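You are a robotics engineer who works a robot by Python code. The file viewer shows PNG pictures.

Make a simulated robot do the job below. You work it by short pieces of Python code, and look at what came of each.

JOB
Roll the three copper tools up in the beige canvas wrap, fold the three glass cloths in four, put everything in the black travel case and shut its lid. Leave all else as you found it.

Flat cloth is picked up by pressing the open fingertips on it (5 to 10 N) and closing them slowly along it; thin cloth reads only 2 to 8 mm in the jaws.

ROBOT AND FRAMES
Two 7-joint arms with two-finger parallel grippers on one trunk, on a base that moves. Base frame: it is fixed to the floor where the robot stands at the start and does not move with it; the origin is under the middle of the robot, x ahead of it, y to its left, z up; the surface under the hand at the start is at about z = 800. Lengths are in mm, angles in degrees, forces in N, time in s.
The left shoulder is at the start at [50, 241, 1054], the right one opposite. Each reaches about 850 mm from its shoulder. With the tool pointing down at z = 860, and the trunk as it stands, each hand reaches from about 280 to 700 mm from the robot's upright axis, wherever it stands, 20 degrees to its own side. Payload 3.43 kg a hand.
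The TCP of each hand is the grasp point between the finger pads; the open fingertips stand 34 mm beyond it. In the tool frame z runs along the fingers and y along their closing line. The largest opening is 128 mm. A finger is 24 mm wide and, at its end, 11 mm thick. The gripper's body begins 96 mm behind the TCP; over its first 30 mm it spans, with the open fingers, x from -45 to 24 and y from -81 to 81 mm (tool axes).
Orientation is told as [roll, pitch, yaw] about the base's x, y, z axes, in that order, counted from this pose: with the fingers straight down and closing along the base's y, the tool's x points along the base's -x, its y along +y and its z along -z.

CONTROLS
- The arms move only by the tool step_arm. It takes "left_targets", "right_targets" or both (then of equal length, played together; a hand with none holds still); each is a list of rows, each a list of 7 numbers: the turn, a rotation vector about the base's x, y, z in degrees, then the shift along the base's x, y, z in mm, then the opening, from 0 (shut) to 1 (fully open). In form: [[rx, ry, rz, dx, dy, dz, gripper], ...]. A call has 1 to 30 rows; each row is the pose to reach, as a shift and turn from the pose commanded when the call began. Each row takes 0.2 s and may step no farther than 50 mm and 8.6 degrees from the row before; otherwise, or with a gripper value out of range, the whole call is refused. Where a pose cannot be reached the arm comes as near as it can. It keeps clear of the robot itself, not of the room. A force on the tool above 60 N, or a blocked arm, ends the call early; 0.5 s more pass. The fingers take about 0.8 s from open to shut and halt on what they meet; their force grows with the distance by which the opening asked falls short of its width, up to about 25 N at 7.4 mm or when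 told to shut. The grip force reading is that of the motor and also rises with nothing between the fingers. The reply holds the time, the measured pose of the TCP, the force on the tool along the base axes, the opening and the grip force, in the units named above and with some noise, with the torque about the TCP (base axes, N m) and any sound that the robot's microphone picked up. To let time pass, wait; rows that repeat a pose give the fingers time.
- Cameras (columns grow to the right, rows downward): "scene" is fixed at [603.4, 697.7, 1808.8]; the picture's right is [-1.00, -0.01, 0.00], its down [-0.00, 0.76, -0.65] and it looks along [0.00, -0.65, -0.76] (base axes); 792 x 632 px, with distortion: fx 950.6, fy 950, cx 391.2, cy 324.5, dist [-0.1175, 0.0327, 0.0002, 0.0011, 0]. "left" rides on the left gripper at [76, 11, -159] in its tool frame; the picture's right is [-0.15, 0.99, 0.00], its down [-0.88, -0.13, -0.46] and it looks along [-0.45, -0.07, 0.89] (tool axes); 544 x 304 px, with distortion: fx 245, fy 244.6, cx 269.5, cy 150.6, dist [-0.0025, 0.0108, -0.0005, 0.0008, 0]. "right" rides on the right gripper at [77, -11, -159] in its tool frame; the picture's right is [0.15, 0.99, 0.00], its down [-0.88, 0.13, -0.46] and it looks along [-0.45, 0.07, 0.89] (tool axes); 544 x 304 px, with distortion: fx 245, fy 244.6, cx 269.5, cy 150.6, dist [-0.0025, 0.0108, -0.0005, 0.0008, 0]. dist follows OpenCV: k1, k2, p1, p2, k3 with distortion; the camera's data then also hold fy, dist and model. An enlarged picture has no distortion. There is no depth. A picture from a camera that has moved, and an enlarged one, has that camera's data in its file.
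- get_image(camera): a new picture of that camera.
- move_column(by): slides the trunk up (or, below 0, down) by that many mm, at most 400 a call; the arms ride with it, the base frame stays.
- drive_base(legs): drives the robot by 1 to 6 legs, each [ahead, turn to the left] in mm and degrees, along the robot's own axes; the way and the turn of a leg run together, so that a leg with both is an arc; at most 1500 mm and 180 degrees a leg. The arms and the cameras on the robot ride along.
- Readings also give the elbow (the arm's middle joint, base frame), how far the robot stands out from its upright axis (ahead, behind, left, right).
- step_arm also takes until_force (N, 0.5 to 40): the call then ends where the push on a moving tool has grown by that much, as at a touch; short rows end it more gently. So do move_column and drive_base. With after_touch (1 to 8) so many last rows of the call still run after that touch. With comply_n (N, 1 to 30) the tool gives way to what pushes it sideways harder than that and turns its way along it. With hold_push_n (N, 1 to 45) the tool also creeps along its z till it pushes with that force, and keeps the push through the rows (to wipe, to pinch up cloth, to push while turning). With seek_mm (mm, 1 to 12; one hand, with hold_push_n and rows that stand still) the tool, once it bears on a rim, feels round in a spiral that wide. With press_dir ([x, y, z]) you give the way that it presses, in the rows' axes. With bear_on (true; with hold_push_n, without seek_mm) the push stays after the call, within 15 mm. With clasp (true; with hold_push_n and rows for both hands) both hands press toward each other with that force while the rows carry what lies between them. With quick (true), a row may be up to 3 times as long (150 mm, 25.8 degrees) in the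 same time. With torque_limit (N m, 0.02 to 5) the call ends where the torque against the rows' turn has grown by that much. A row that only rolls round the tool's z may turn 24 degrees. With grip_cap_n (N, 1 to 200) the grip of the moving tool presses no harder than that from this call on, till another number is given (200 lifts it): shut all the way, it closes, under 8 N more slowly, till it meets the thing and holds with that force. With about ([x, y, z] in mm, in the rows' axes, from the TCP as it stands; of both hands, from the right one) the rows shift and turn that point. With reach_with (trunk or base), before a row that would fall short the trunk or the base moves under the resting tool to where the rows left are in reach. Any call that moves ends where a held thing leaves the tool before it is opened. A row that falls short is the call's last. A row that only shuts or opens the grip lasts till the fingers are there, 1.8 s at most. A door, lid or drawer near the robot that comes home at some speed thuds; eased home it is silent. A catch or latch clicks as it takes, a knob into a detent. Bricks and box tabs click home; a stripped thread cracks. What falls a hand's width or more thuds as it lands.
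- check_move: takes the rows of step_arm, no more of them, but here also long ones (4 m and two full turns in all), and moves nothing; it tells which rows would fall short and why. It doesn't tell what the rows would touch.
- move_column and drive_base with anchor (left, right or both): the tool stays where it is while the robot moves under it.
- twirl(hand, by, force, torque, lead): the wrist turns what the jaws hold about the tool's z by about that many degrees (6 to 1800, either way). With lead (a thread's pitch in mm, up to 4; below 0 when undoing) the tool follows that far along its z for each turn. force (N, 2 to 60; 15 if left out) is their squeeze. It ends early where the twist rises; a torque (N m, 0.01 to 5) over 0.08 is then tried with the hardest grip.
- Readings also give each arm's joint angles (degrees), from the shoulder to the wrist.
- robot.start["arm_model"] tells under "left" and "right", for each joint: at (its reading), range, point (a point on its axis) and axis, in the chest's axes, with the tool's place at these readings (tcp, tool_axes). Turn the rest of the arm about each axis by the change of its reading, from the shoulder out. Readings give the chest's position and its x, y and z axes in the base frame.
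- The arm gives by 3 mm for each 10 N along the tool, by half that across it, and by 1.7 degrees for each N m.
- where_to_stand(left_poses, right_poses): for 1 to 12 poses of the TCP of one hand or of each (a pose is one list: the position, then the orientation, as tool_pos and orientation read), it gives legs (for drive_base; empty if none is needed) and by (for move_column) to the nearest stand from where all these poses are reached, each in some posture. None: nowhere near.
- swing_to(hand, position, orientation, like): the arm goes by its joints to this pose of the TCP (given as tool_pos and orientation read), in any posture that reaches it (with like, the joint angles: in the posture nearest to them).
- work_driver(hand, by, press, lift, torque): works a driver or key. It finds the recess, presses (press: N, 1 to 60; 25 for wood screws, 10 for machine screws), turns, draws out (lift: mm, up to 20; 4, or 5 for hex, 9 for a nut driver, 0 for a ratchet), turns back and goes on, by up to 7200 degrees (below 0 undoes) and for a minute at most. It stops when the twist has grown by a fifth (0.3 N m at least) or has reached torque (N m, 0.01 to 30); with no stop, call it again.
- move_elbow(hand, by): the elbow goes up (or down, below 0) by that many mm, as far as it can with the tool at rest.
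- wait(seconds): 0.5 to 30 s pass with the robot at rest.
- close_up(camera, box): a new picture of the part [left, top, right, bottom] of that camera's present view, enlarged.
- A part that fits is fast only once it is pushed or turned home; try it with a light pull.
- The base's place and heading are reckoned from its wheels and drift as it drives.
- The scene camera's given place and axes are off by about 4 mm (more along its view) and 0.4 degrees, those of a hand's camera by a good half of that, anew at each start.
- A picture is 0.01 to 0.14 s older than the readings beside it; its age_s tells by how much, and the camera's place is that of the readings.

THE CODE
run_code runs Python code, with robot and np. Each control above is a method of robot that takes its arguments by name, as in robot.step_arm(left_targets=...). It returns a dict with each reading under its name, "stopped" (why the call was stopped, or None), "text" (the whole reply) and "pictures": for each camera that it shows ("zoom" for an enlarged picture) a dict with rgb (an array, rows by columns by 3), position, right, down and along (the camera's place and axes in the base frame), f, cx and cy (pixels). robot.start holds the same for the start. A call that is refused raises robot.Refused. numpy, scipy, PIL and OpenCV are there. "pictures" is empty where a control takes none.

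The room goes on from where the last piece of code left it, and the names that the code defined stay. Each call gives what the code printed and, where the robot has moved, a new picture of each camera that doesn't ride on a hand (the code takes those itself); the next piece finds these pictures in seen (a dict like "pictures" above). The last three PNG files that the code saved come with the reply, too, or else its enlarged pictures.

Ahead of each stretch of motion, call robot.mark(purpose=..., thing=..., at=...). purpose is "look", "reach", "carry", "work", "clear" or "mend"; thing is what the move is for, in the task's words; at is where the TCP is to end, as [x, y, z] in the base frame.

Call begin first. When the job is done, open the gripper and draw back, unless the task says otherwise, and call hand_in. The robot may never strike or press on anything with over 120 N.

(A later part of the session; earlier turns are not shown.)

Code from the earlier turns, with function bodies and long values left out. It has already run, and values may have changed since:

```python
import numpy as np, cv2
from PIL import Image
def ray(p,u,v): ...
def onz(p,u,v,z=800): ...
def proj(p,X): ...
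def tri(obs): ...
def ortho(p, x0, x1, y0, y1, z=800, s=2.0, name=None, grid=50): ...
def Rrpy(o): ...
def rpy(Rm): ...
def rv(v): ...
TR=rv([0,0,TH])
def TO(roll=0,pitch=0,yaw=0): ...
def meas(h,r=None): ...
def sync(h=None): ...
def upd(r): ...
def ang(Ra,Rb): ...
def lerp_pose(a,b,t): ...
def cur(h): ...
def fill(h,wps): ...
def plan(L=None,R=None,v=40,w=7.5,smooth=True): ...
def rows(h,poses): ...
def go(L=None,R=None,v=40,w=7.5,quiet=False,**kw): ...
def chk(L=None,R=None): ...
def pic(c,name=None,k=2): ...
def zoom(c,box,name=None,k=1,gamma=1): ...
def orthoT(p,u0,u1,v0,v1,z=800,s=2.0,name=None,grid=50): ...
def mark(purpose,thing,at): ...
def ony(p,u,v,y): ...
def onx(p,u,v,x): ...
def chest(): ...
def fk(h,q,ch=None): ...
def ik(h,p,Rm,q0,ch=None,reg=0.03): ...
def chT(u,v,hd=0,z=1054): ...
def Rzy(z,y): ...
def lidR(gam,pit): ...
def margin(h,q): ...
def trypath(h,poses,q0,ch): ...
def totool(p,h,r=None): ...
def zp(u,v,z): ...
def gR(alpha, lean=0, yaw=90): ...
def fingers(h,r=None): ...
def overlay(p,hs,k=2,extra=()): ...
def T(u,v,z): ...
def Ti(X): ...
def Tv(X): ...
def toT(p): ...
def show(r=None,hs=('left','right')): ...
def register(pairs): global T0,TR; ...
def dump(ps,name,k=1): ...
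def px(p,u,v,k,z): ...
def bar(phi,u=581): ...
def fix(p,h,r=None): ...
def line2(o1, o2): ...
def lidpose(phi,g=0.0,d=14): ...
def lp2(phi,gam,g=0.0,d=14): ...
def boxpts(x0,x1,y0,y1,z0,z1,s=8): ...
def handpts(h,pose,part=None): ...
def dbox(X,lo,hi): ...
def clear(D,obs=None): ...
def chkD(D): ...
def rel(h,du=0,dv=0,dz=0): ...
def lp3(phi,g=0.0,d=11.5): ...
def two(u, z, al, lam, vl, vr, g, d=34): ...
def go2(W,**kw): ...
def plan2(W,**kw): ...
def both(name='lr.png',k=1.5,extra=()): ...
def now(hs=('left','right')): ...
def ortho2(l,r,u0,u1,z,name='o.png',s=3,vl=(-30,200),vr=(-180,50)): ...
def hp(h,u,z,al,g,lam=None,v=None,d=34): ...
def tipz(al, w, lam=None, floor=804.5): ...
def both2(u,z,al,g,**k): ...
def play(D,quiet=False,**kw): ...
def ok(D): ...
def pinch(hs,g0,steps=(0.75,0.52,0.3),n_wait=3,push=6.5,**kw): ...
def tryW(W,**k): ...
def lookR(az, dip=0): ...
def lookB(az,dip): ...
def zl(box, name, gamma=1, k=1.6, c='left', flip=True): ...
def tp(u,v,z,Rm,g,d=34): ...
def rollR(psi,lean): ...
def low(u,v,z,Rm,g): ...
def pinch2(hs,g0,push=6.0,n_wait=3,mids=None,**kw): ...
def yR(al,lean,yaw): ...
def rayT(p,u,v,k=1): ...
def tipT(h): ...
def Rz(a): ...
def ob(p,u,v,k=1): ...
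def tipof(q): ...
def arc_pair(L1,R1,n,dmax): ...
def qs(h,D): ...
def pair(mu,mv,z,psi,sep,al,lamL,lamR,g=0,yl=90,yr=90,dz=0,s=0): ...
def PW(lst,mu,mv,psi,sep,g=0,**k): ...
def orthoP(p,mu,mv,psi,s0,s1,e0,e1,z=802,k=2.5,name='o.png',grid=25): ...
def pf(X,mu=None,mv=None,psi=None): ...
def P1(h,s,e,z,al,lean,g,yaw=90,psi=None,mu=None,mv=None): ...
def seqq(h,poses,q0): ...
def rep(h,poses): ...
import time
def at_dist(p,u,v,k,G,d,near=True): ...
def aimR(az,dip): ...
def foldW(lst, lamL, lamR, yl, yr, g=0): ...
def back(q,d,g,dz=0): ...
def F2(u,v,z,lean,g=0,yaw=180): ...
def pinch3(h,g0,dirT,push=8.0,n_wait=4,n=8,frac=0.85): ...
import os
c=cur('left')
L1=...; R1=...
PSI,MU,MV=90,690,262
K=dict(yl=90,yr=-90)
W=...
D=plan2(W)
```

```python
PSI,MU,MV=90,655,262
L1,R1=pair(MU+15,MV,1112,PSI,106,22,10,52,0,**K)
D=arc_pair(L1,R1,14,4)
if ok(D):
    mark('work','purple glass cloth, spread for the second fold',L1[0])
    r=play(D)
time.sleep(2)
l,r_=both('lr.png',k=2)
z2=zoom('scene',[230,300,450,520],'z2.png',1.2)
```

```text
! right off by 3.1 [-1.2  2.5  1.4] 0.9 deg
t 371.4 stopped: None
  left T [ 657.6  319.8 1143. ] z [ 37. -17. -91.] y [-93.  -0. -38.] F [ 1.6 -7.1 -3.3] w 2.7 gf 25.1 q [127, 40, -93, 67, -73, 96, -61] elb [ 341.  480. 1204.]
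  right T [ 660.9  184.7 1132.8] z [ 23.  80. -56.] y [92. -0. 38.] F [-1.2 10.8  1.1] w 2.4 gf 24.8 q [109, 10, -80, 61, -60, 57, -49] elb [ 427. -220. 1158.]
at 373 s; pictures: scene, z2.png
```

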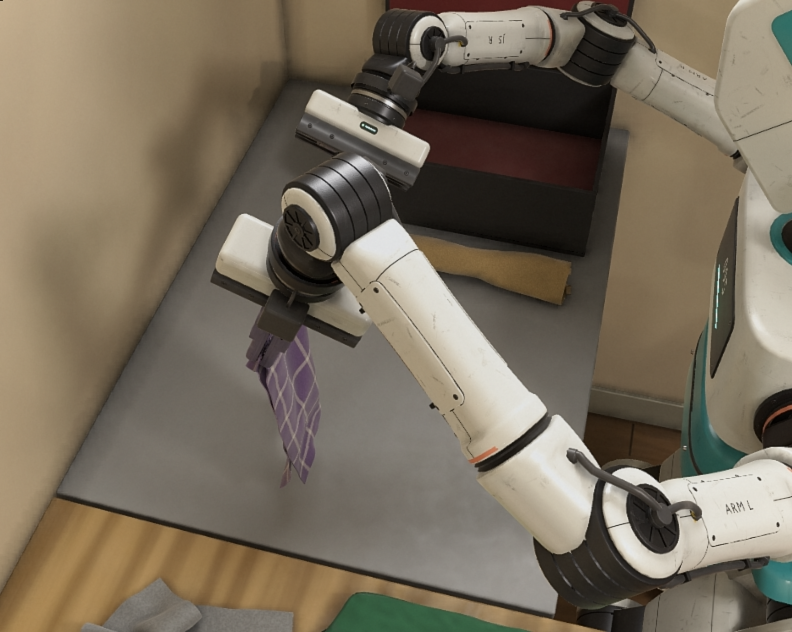

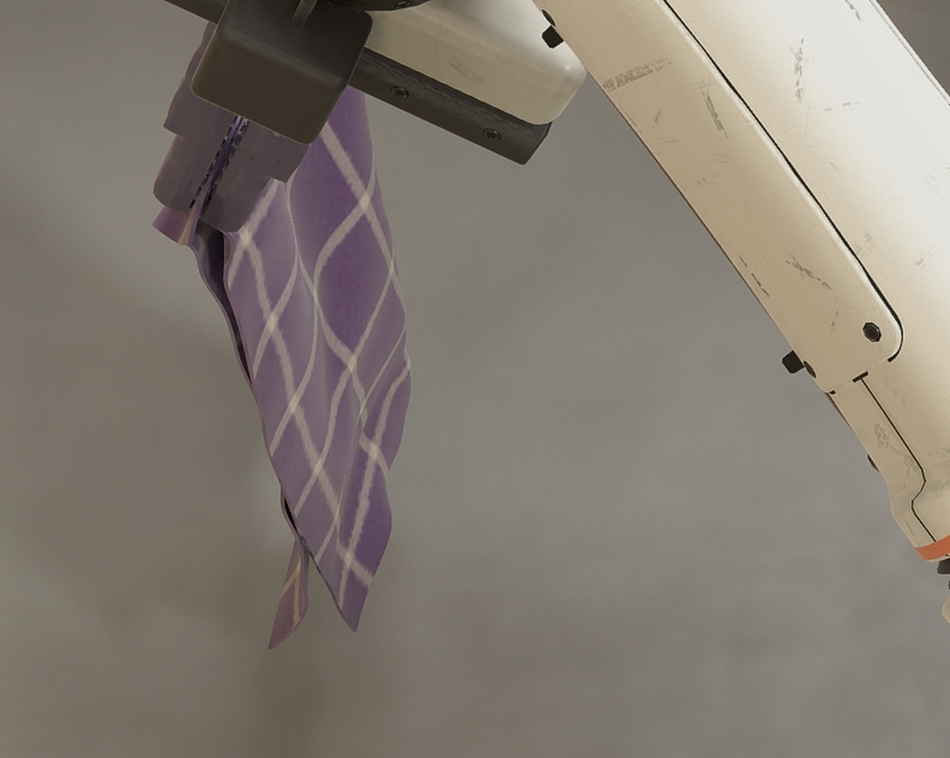

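View /workdir/runs/start0/lr.png

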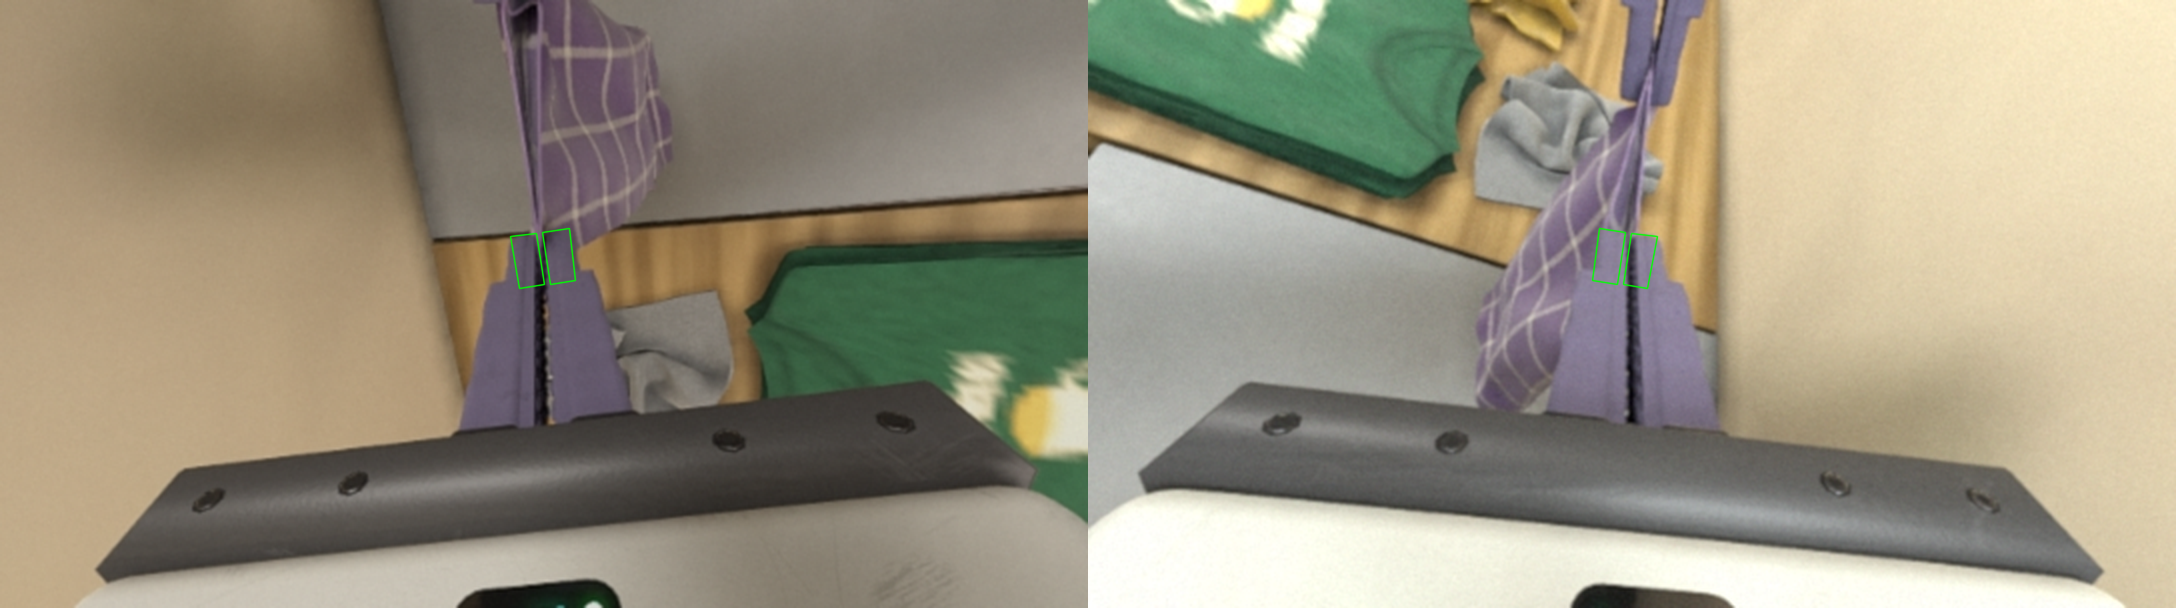

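```python
z1=zoom('left',[230,0,370,135],'/tmp/z1.png',1.5)
z2=zoom('right',[170,30,310,215],'/tmp/z2.png',1.5)
z3=zoom('scene',[260,400,350,500],'/tmp/z3.png',1)
dump([np.array(Image.open(f'/tmp/z{i}.png')) for i in (1,2,3)],'z.png')
print(z1['rgb'].shape,z2['rgb'].shape,z3['rgb'].shape)
```

```text
(307, 544, 3) (307, 544, 3) (632, 792, 3)
at 373 s; pictures: z1.png, z2.png, z3.png
```

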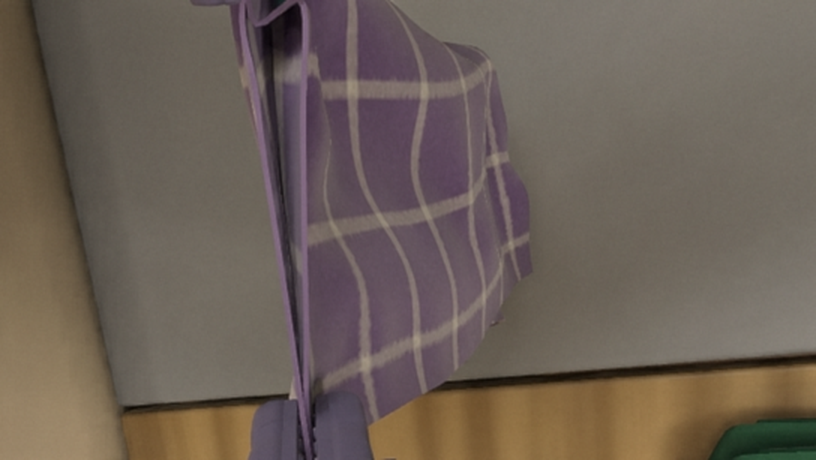

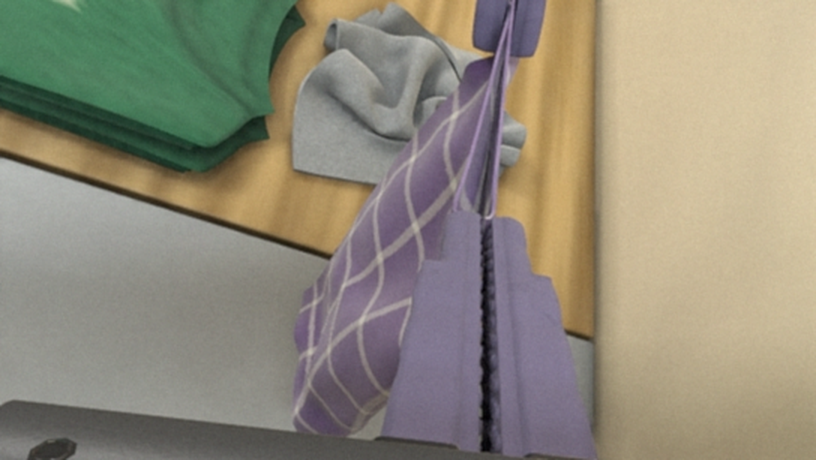

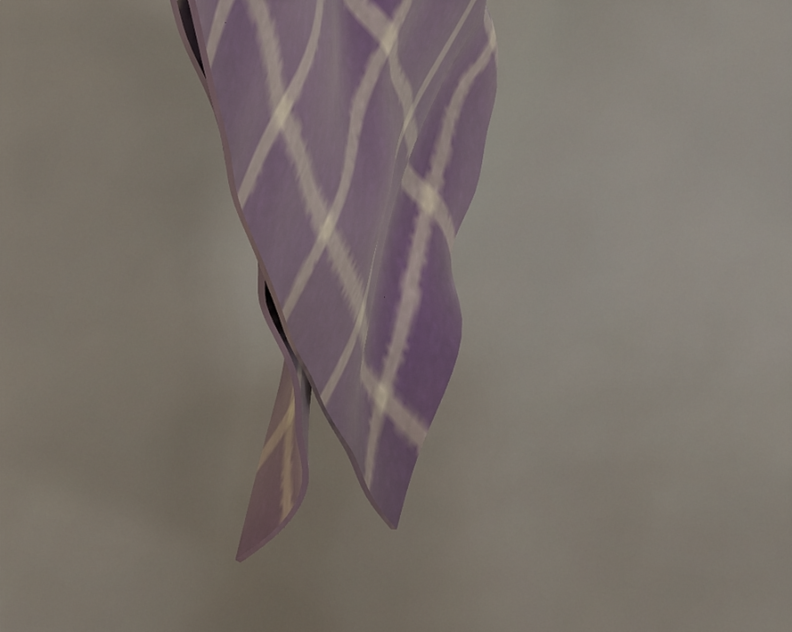

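```python
W=PW([(20,1085,24,10,52),(5,1045,22,10,52),(-60,980,18,10,50),(-128,912,14,10,50),(-192,860,10,10,50),(-235,836,8,10,50)],MU,MV,PSI,100,**K)
D=plan2(W,v=28); print(ok(D)); clear(D)
if ok(D):
    mark('work','purple glass cloth, lay the strip',W[-1][0][0])
    r=play(D)
    time.sleep(1.5)
    l,r_=both('lr.png',k=2)
    s=pic('scene'); orthoT(s,380,760,130,380,802,3,'o.png',25)
```

```text
True
16 rows {'hands': (80.8, 15), 'lf-table': (32.4, 15), 'rf-table': (25.4, 15)}
t 376.7 stopped: None
  left T [415.6 318.7 869.5] z [ 15. -17. -97.] y [-99.  -1. -15.] F [ 2.6 -4.1 -3.7] w 2.7 gf 25.1 q [114, 82, -104, 139, -82, 81, -33] elb [ 204.  601. 1076.]
  right T [416.9 186.9 859.3] z [  9.  77. -63.] y [99.  0. 15.] F [-0.1  6.7  1. ] w 2.4 gf 24.9 q [96, 22, -104, 123, -120, 30, 24] elb [ 430. -286. 1077.]
at 377 s; pictures: scene, o.png
```

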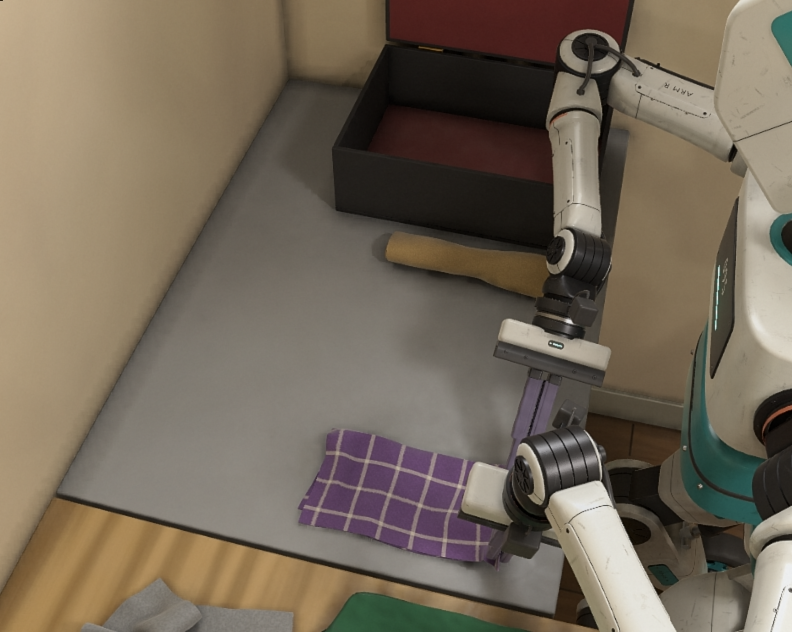

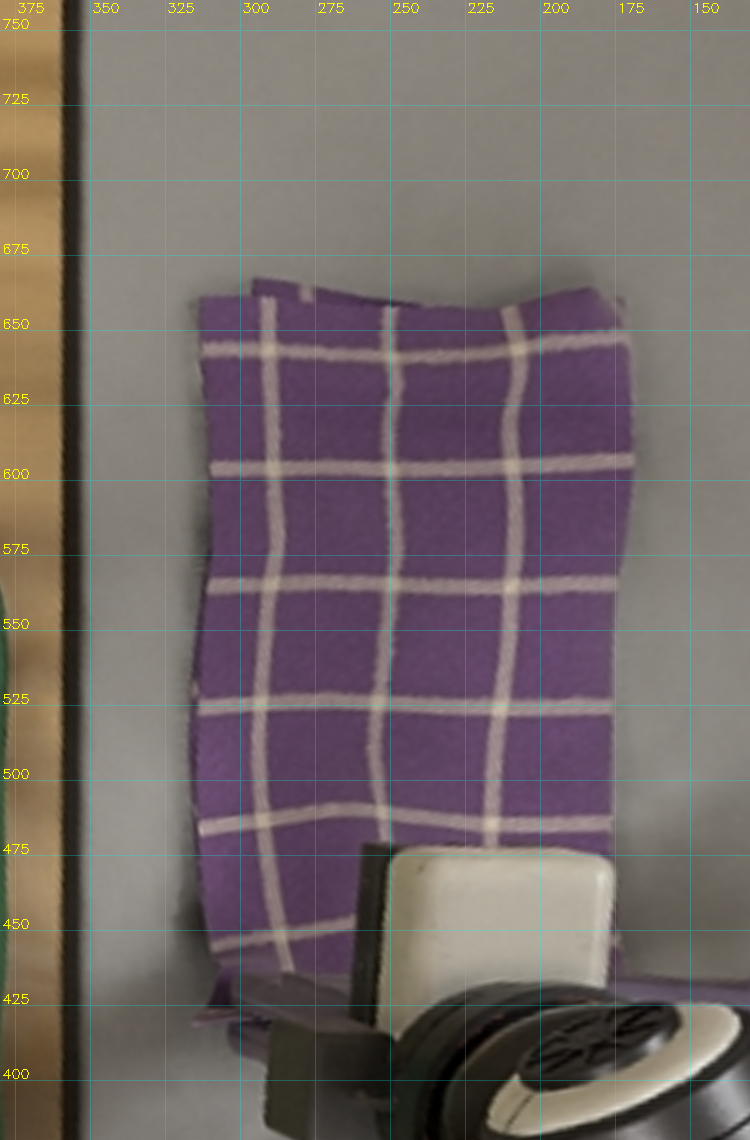

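```python
orthoT(l,380,720,130,380,802,2.5,'/tmp/o1.png',25); orthoT(r_,380,720,130,380,802,2.5,'/tmp/o2.png',25)
dump([np.array(Image.open('/tmp/o1.png')),np.array(Image.open('/tmp/o2.png'))],'o.png')
l,r_=both('lr.png',k=2)
z3=zoom('scene',[440,440,560,590],'z3.png',1.2)
print(tipT('left'),tipT('right'))
```

```text
[420.5 313.  836.4] [420.  213.1 837.9]
at 377 s; pictures: o2.png, o.png, z3.png
```

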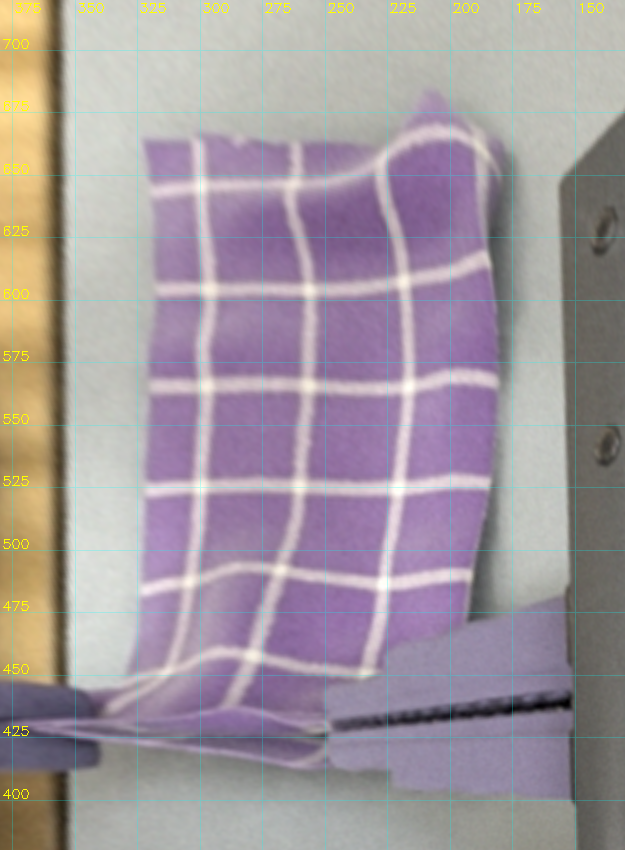

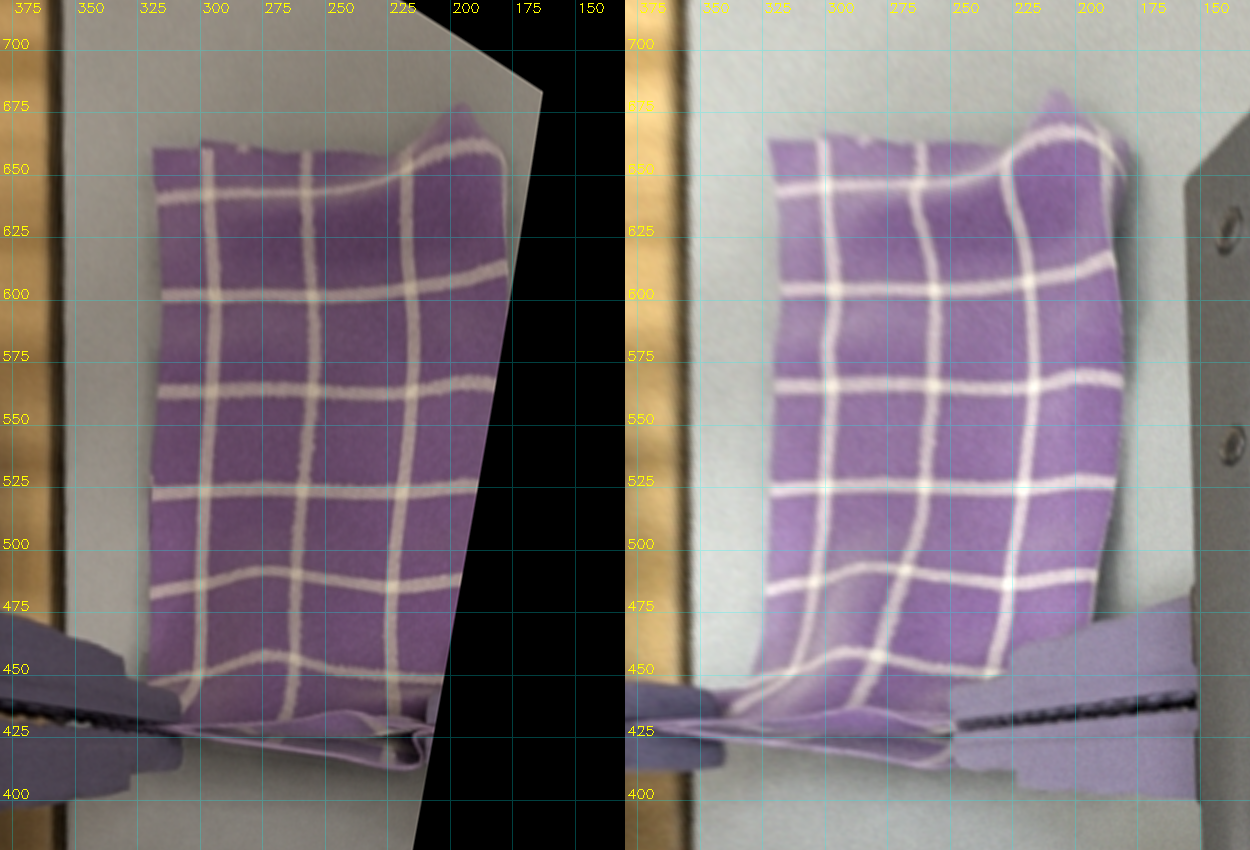

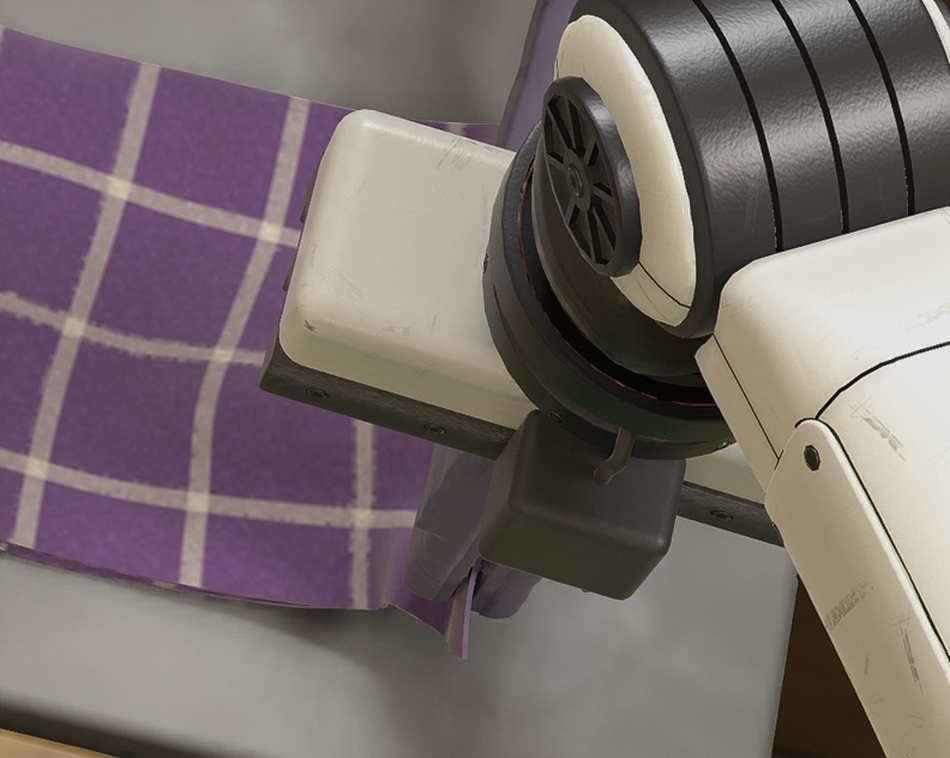

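View /workdir/runs/start0/lr.png

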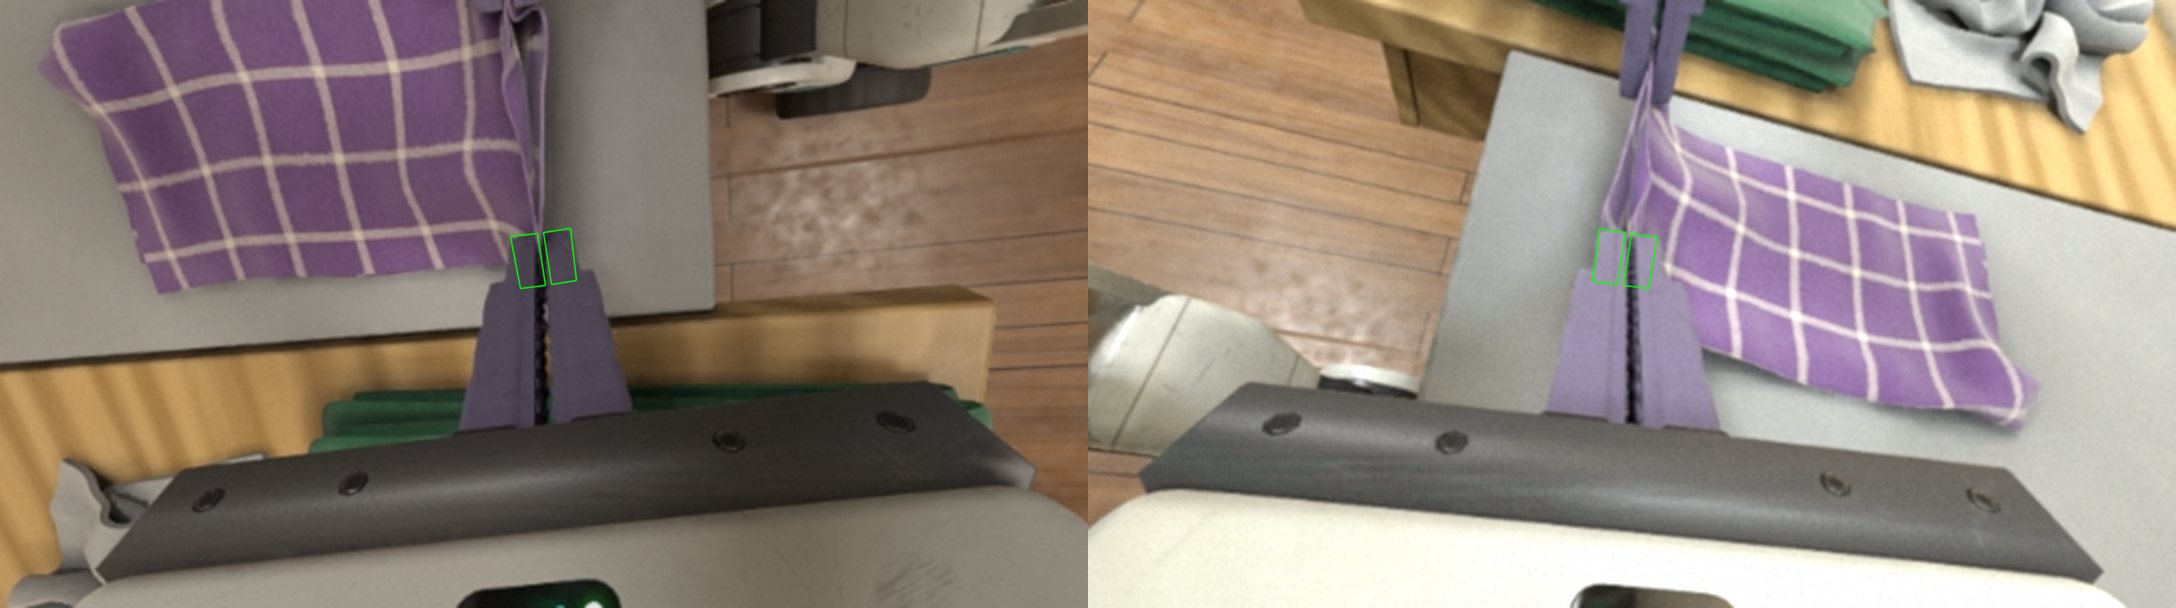

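View /workdir/runs/start0/o.png

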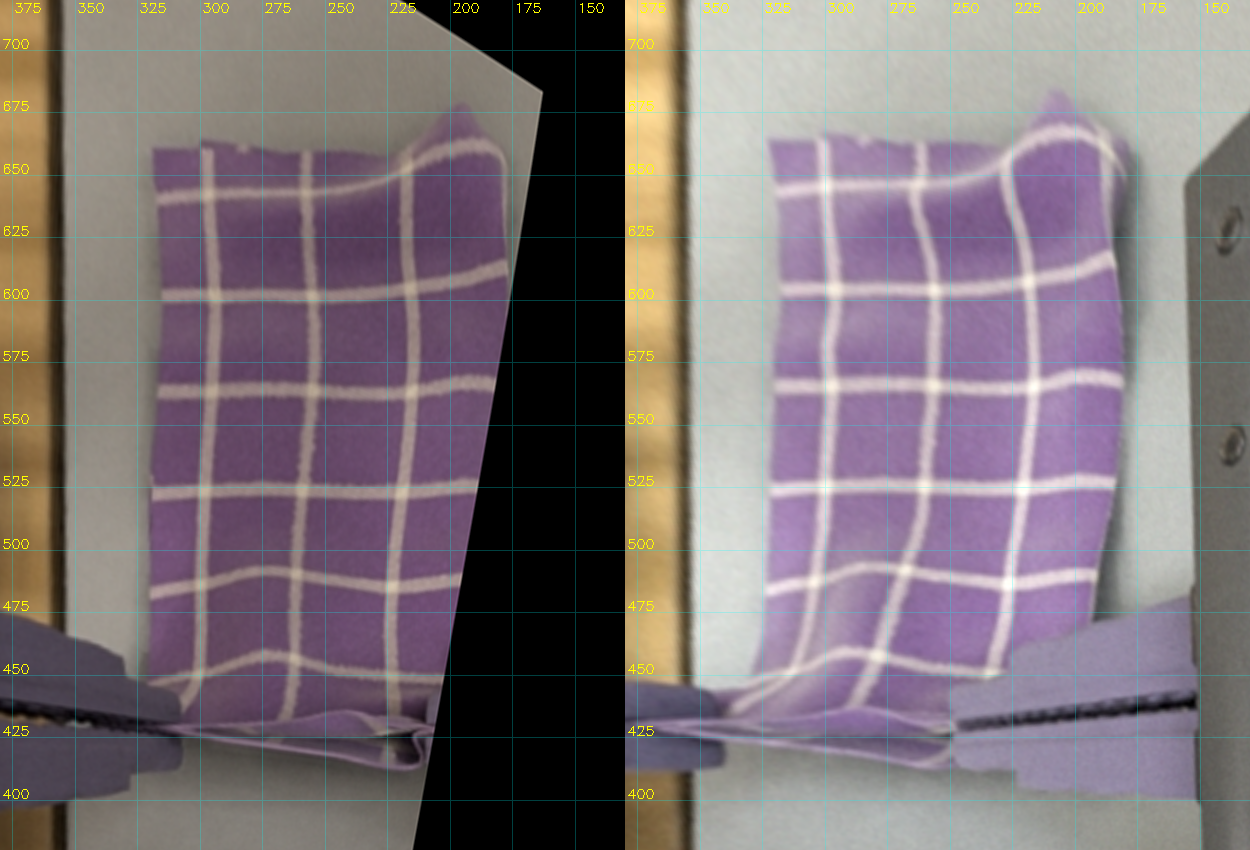

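```python
lst=[(-200,862,4,259),(-150,888,-2,255),(-90,890,-8,251),(-45,866,-13,248),(-20,840,-16,247),(-12,824,-17,247)]
W=[pair(MU,mv,z,PSI,97,al,10,50,0,s=s,**K) for s,z,al,mv in lst]
D=plan2(W,v=24); print(ok(D)); clear(D); qs('left',D); qs('right',D)
if ok(D):
    mark('work','purple glass cloth, second fold',W[-1][0][0])
    r=play(D)
    time.sleep(1)
    l,r_=both('lr.png',k=2)
    orthoT(l,460,720,130,380,806,2.5,'/tmp/o1.png',25); orthoT(r_,460,720,130,380,806,2.5,'/tmp/o2.png',25)
    dump([np.array(Image.open('/tmp/o1.png')),np.array(Image.open('/tmp/o2.png'))],'o.png')
    z3=zoom('scene',[270,400,450,560],'z3.png',1.2)
```

```text
True
14 rows {'hands': (77.8, 13), 'lf-table': (18.8, 13), 'rf-table': (12.0, 13)}
left 0.0 11.4 [  98.   25. -104.   43.  -63.  101.  -71.] [ 428.  410. 1086.]
right 0.0 24.2 [ 81.   1. -82.  39. -52.  70. -55.] [ 444. -174. 1006.]
t 380.0 stopped: None
  left T [651.8 302.4 856.1] z [-28. -17. -95.] y [-96.  -0.  28.] F [-0.6 -2.4 -0.7] w 2.7 gf 24.8 q [98, 26, -104, 44, -63, 100, -70] elb [ 426.  414. 1088.]
  right T [648.7 172.7 844.8] z [-19.  77. -62.] y [ 96.   1. -29.] F [1.7 4.7 0.8] w 2.4 gf 24.9 q [82, 1, -86, 40, -48, 69, -56] elb [ 445. -175. 1012.]
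at 380 s; pictures: scene, o2.png, o.png, z3.png
```

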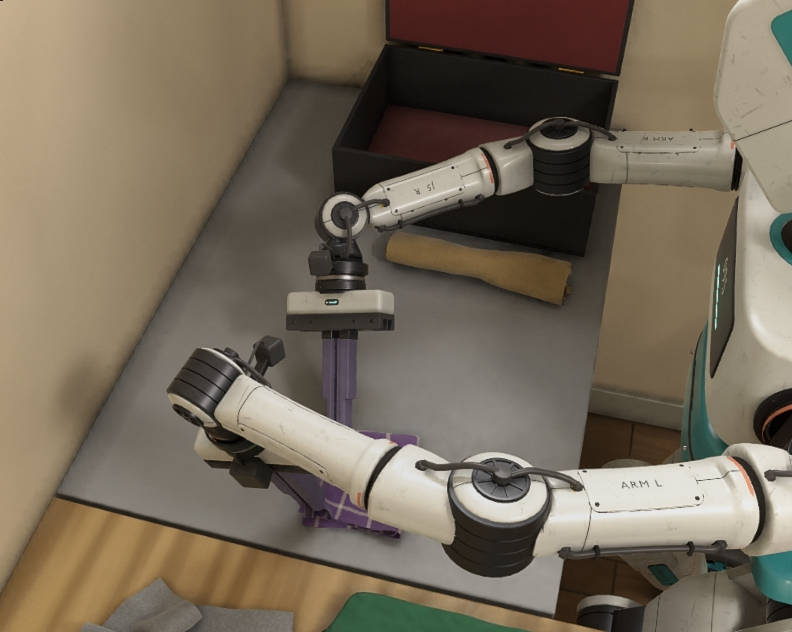

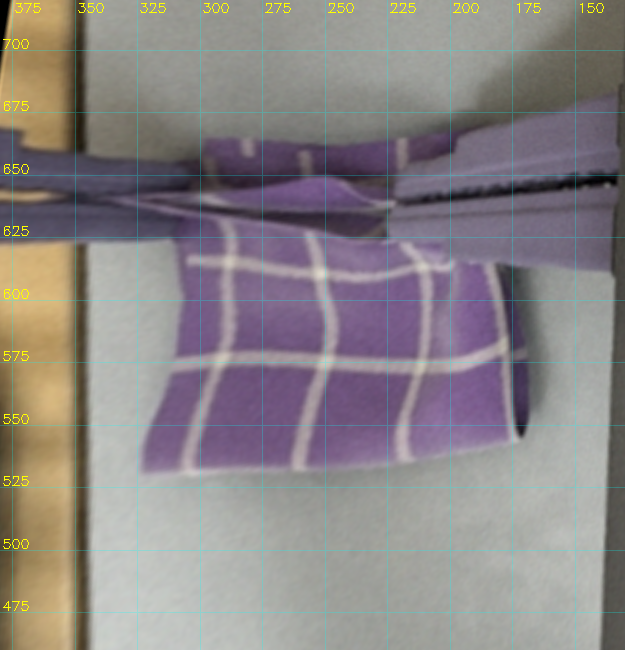

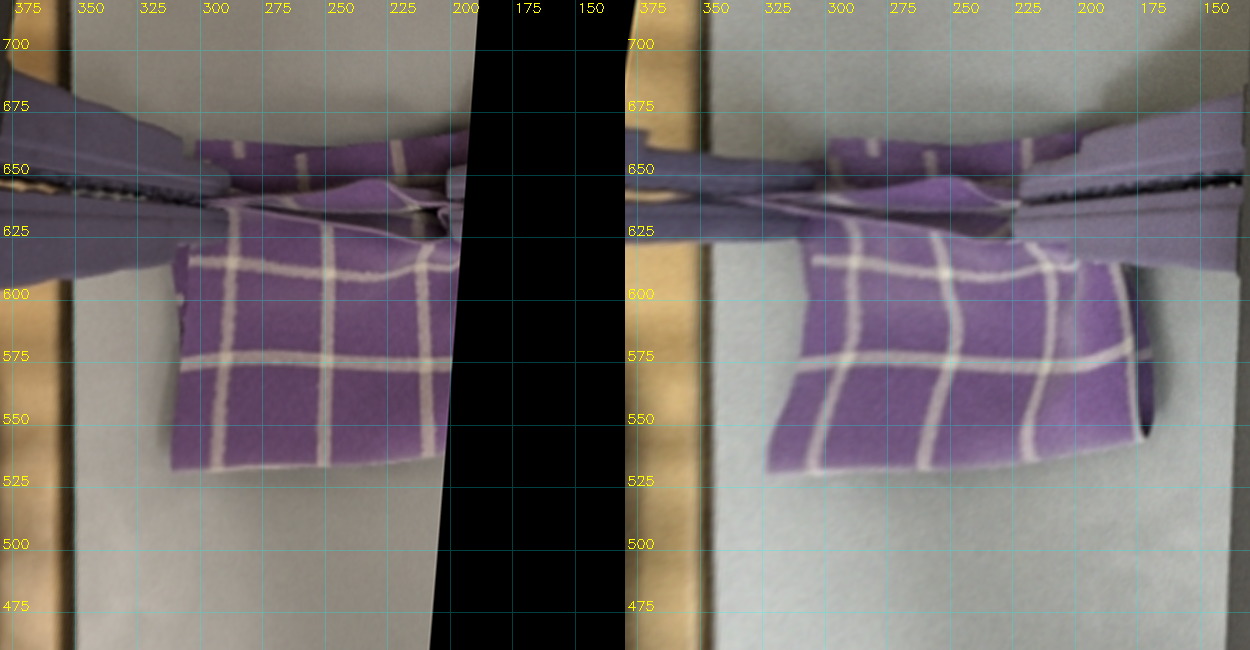

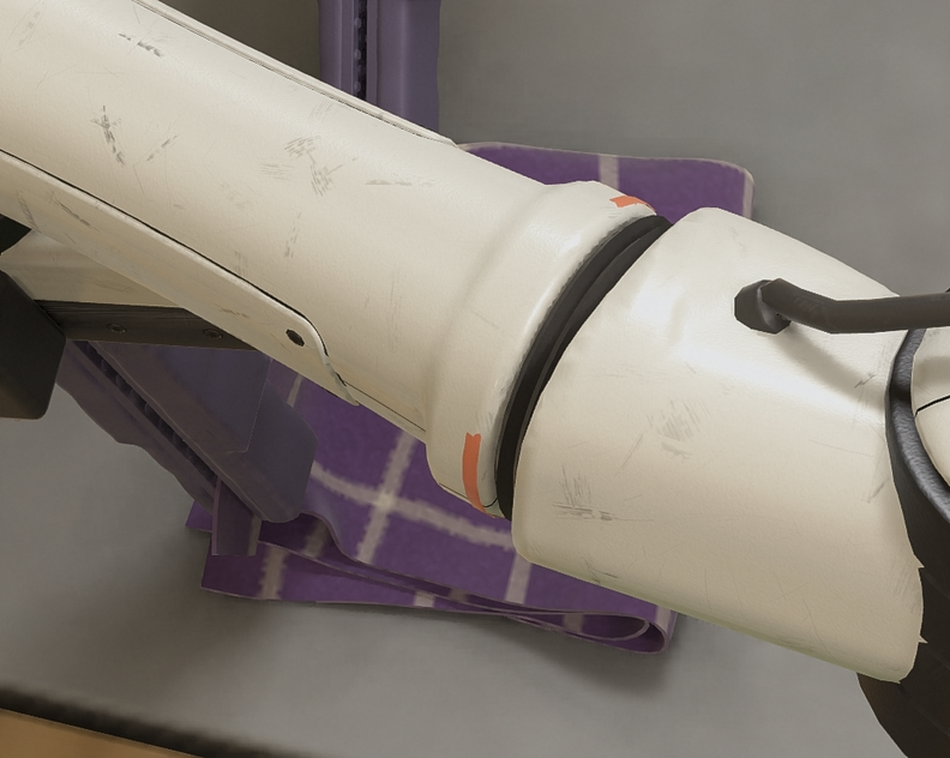

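View /workdir/runs/start0/lr.png

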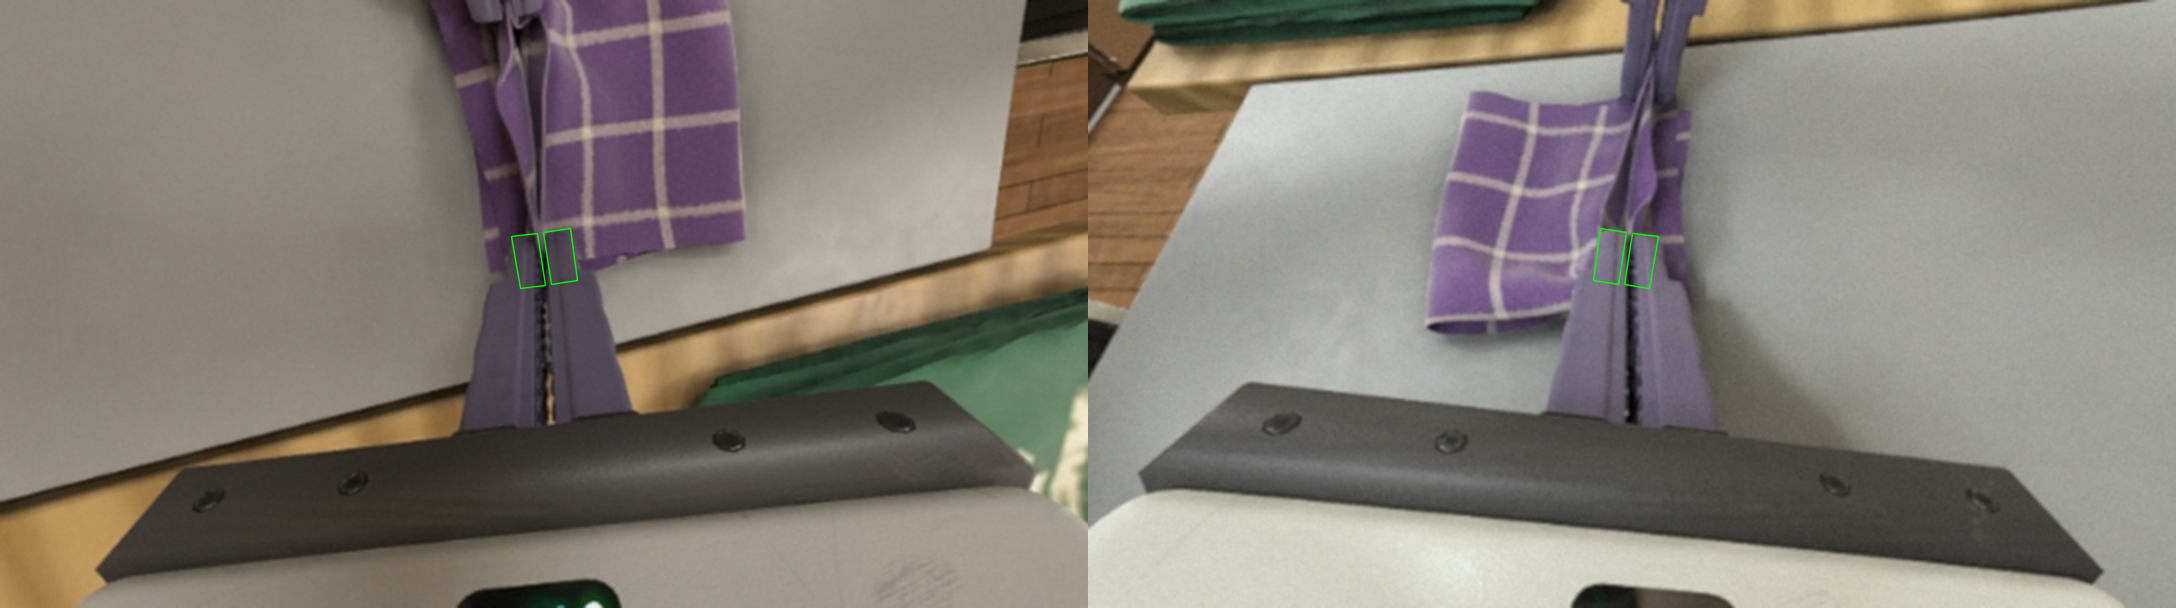

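```python
cl,cr=cur('left'),cur('right')
dU=lambda q,d,dz=0:(q[0]+TR@np.array([d,0,dz]),q[1],q[2])
L=[dU(back(cl,0,0.08),-3),dU(back(cl,0,0.17),-5),dU(back(cl,0,0.17),-5),dU(back(cl,14,0.17),-1),dU(back(cl,40,0.17),4,0),dU(back(cl,90,0.2),-30,15)]
R=[dU(back(cr,0,0.08),-3),dU(back(cr,0,0.17),-5),dU(back(cr,0,0.17),-5),dU(back(cr,14,0.17),-1,3),dU(back(cr,40,0.17),4,10),dU(back(cr,90,0.2),-30,40)]
D=plan(L,R,v=25); print(ok(D)); clear(D)
if ok(D):
    mark('clear','purple glass cloth',L[-1][0])
    r=play(D)
    time.sleep(1)
    l,r_=both('lr.png',k=2)
    orthoT(l,460,720,130,380,806,2.5,'/tmp/o1.png',25); orthoT(r_,460,720,130,380,806,2.5,'/tmp/o2.png',25)
    dump([np.array(Image.open('/tmp/o1.png')),np.array(Image.open('/tmp/o2.png'))],'o.png')
    z3=zoom('scene',[270,400,450,560],'z3.png',1.2)
```

```text
True
10 rows {'hands': (77.8, 2), 'lf-table': (15.6, 1), 'rf-table': (8.8, 1)}
t 382.4 stopped: None
  left T [648.3 319.3 956.1] z [-29. -17. -94.] y [-96.  -0.  29.] F [ 1.4  0.7 -1.6] w 24.6 gf 0.0 q [106, 24, -102, 37, -63, 112, -72] elb [ 422.  404. 1130.]
  right T [636.  102.5 941. ] z [-19.  76. -62.] y [ 96.   0. -29.] F [ 0.2  2.8 -0.7] w 24.4 gf 0.0 q [90, 16, -83, 57, -46, 74, -47] elb [ 440. -255. 1057.]
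at 382 s; pictures: scene, o2.png, o.png, z3.png
```

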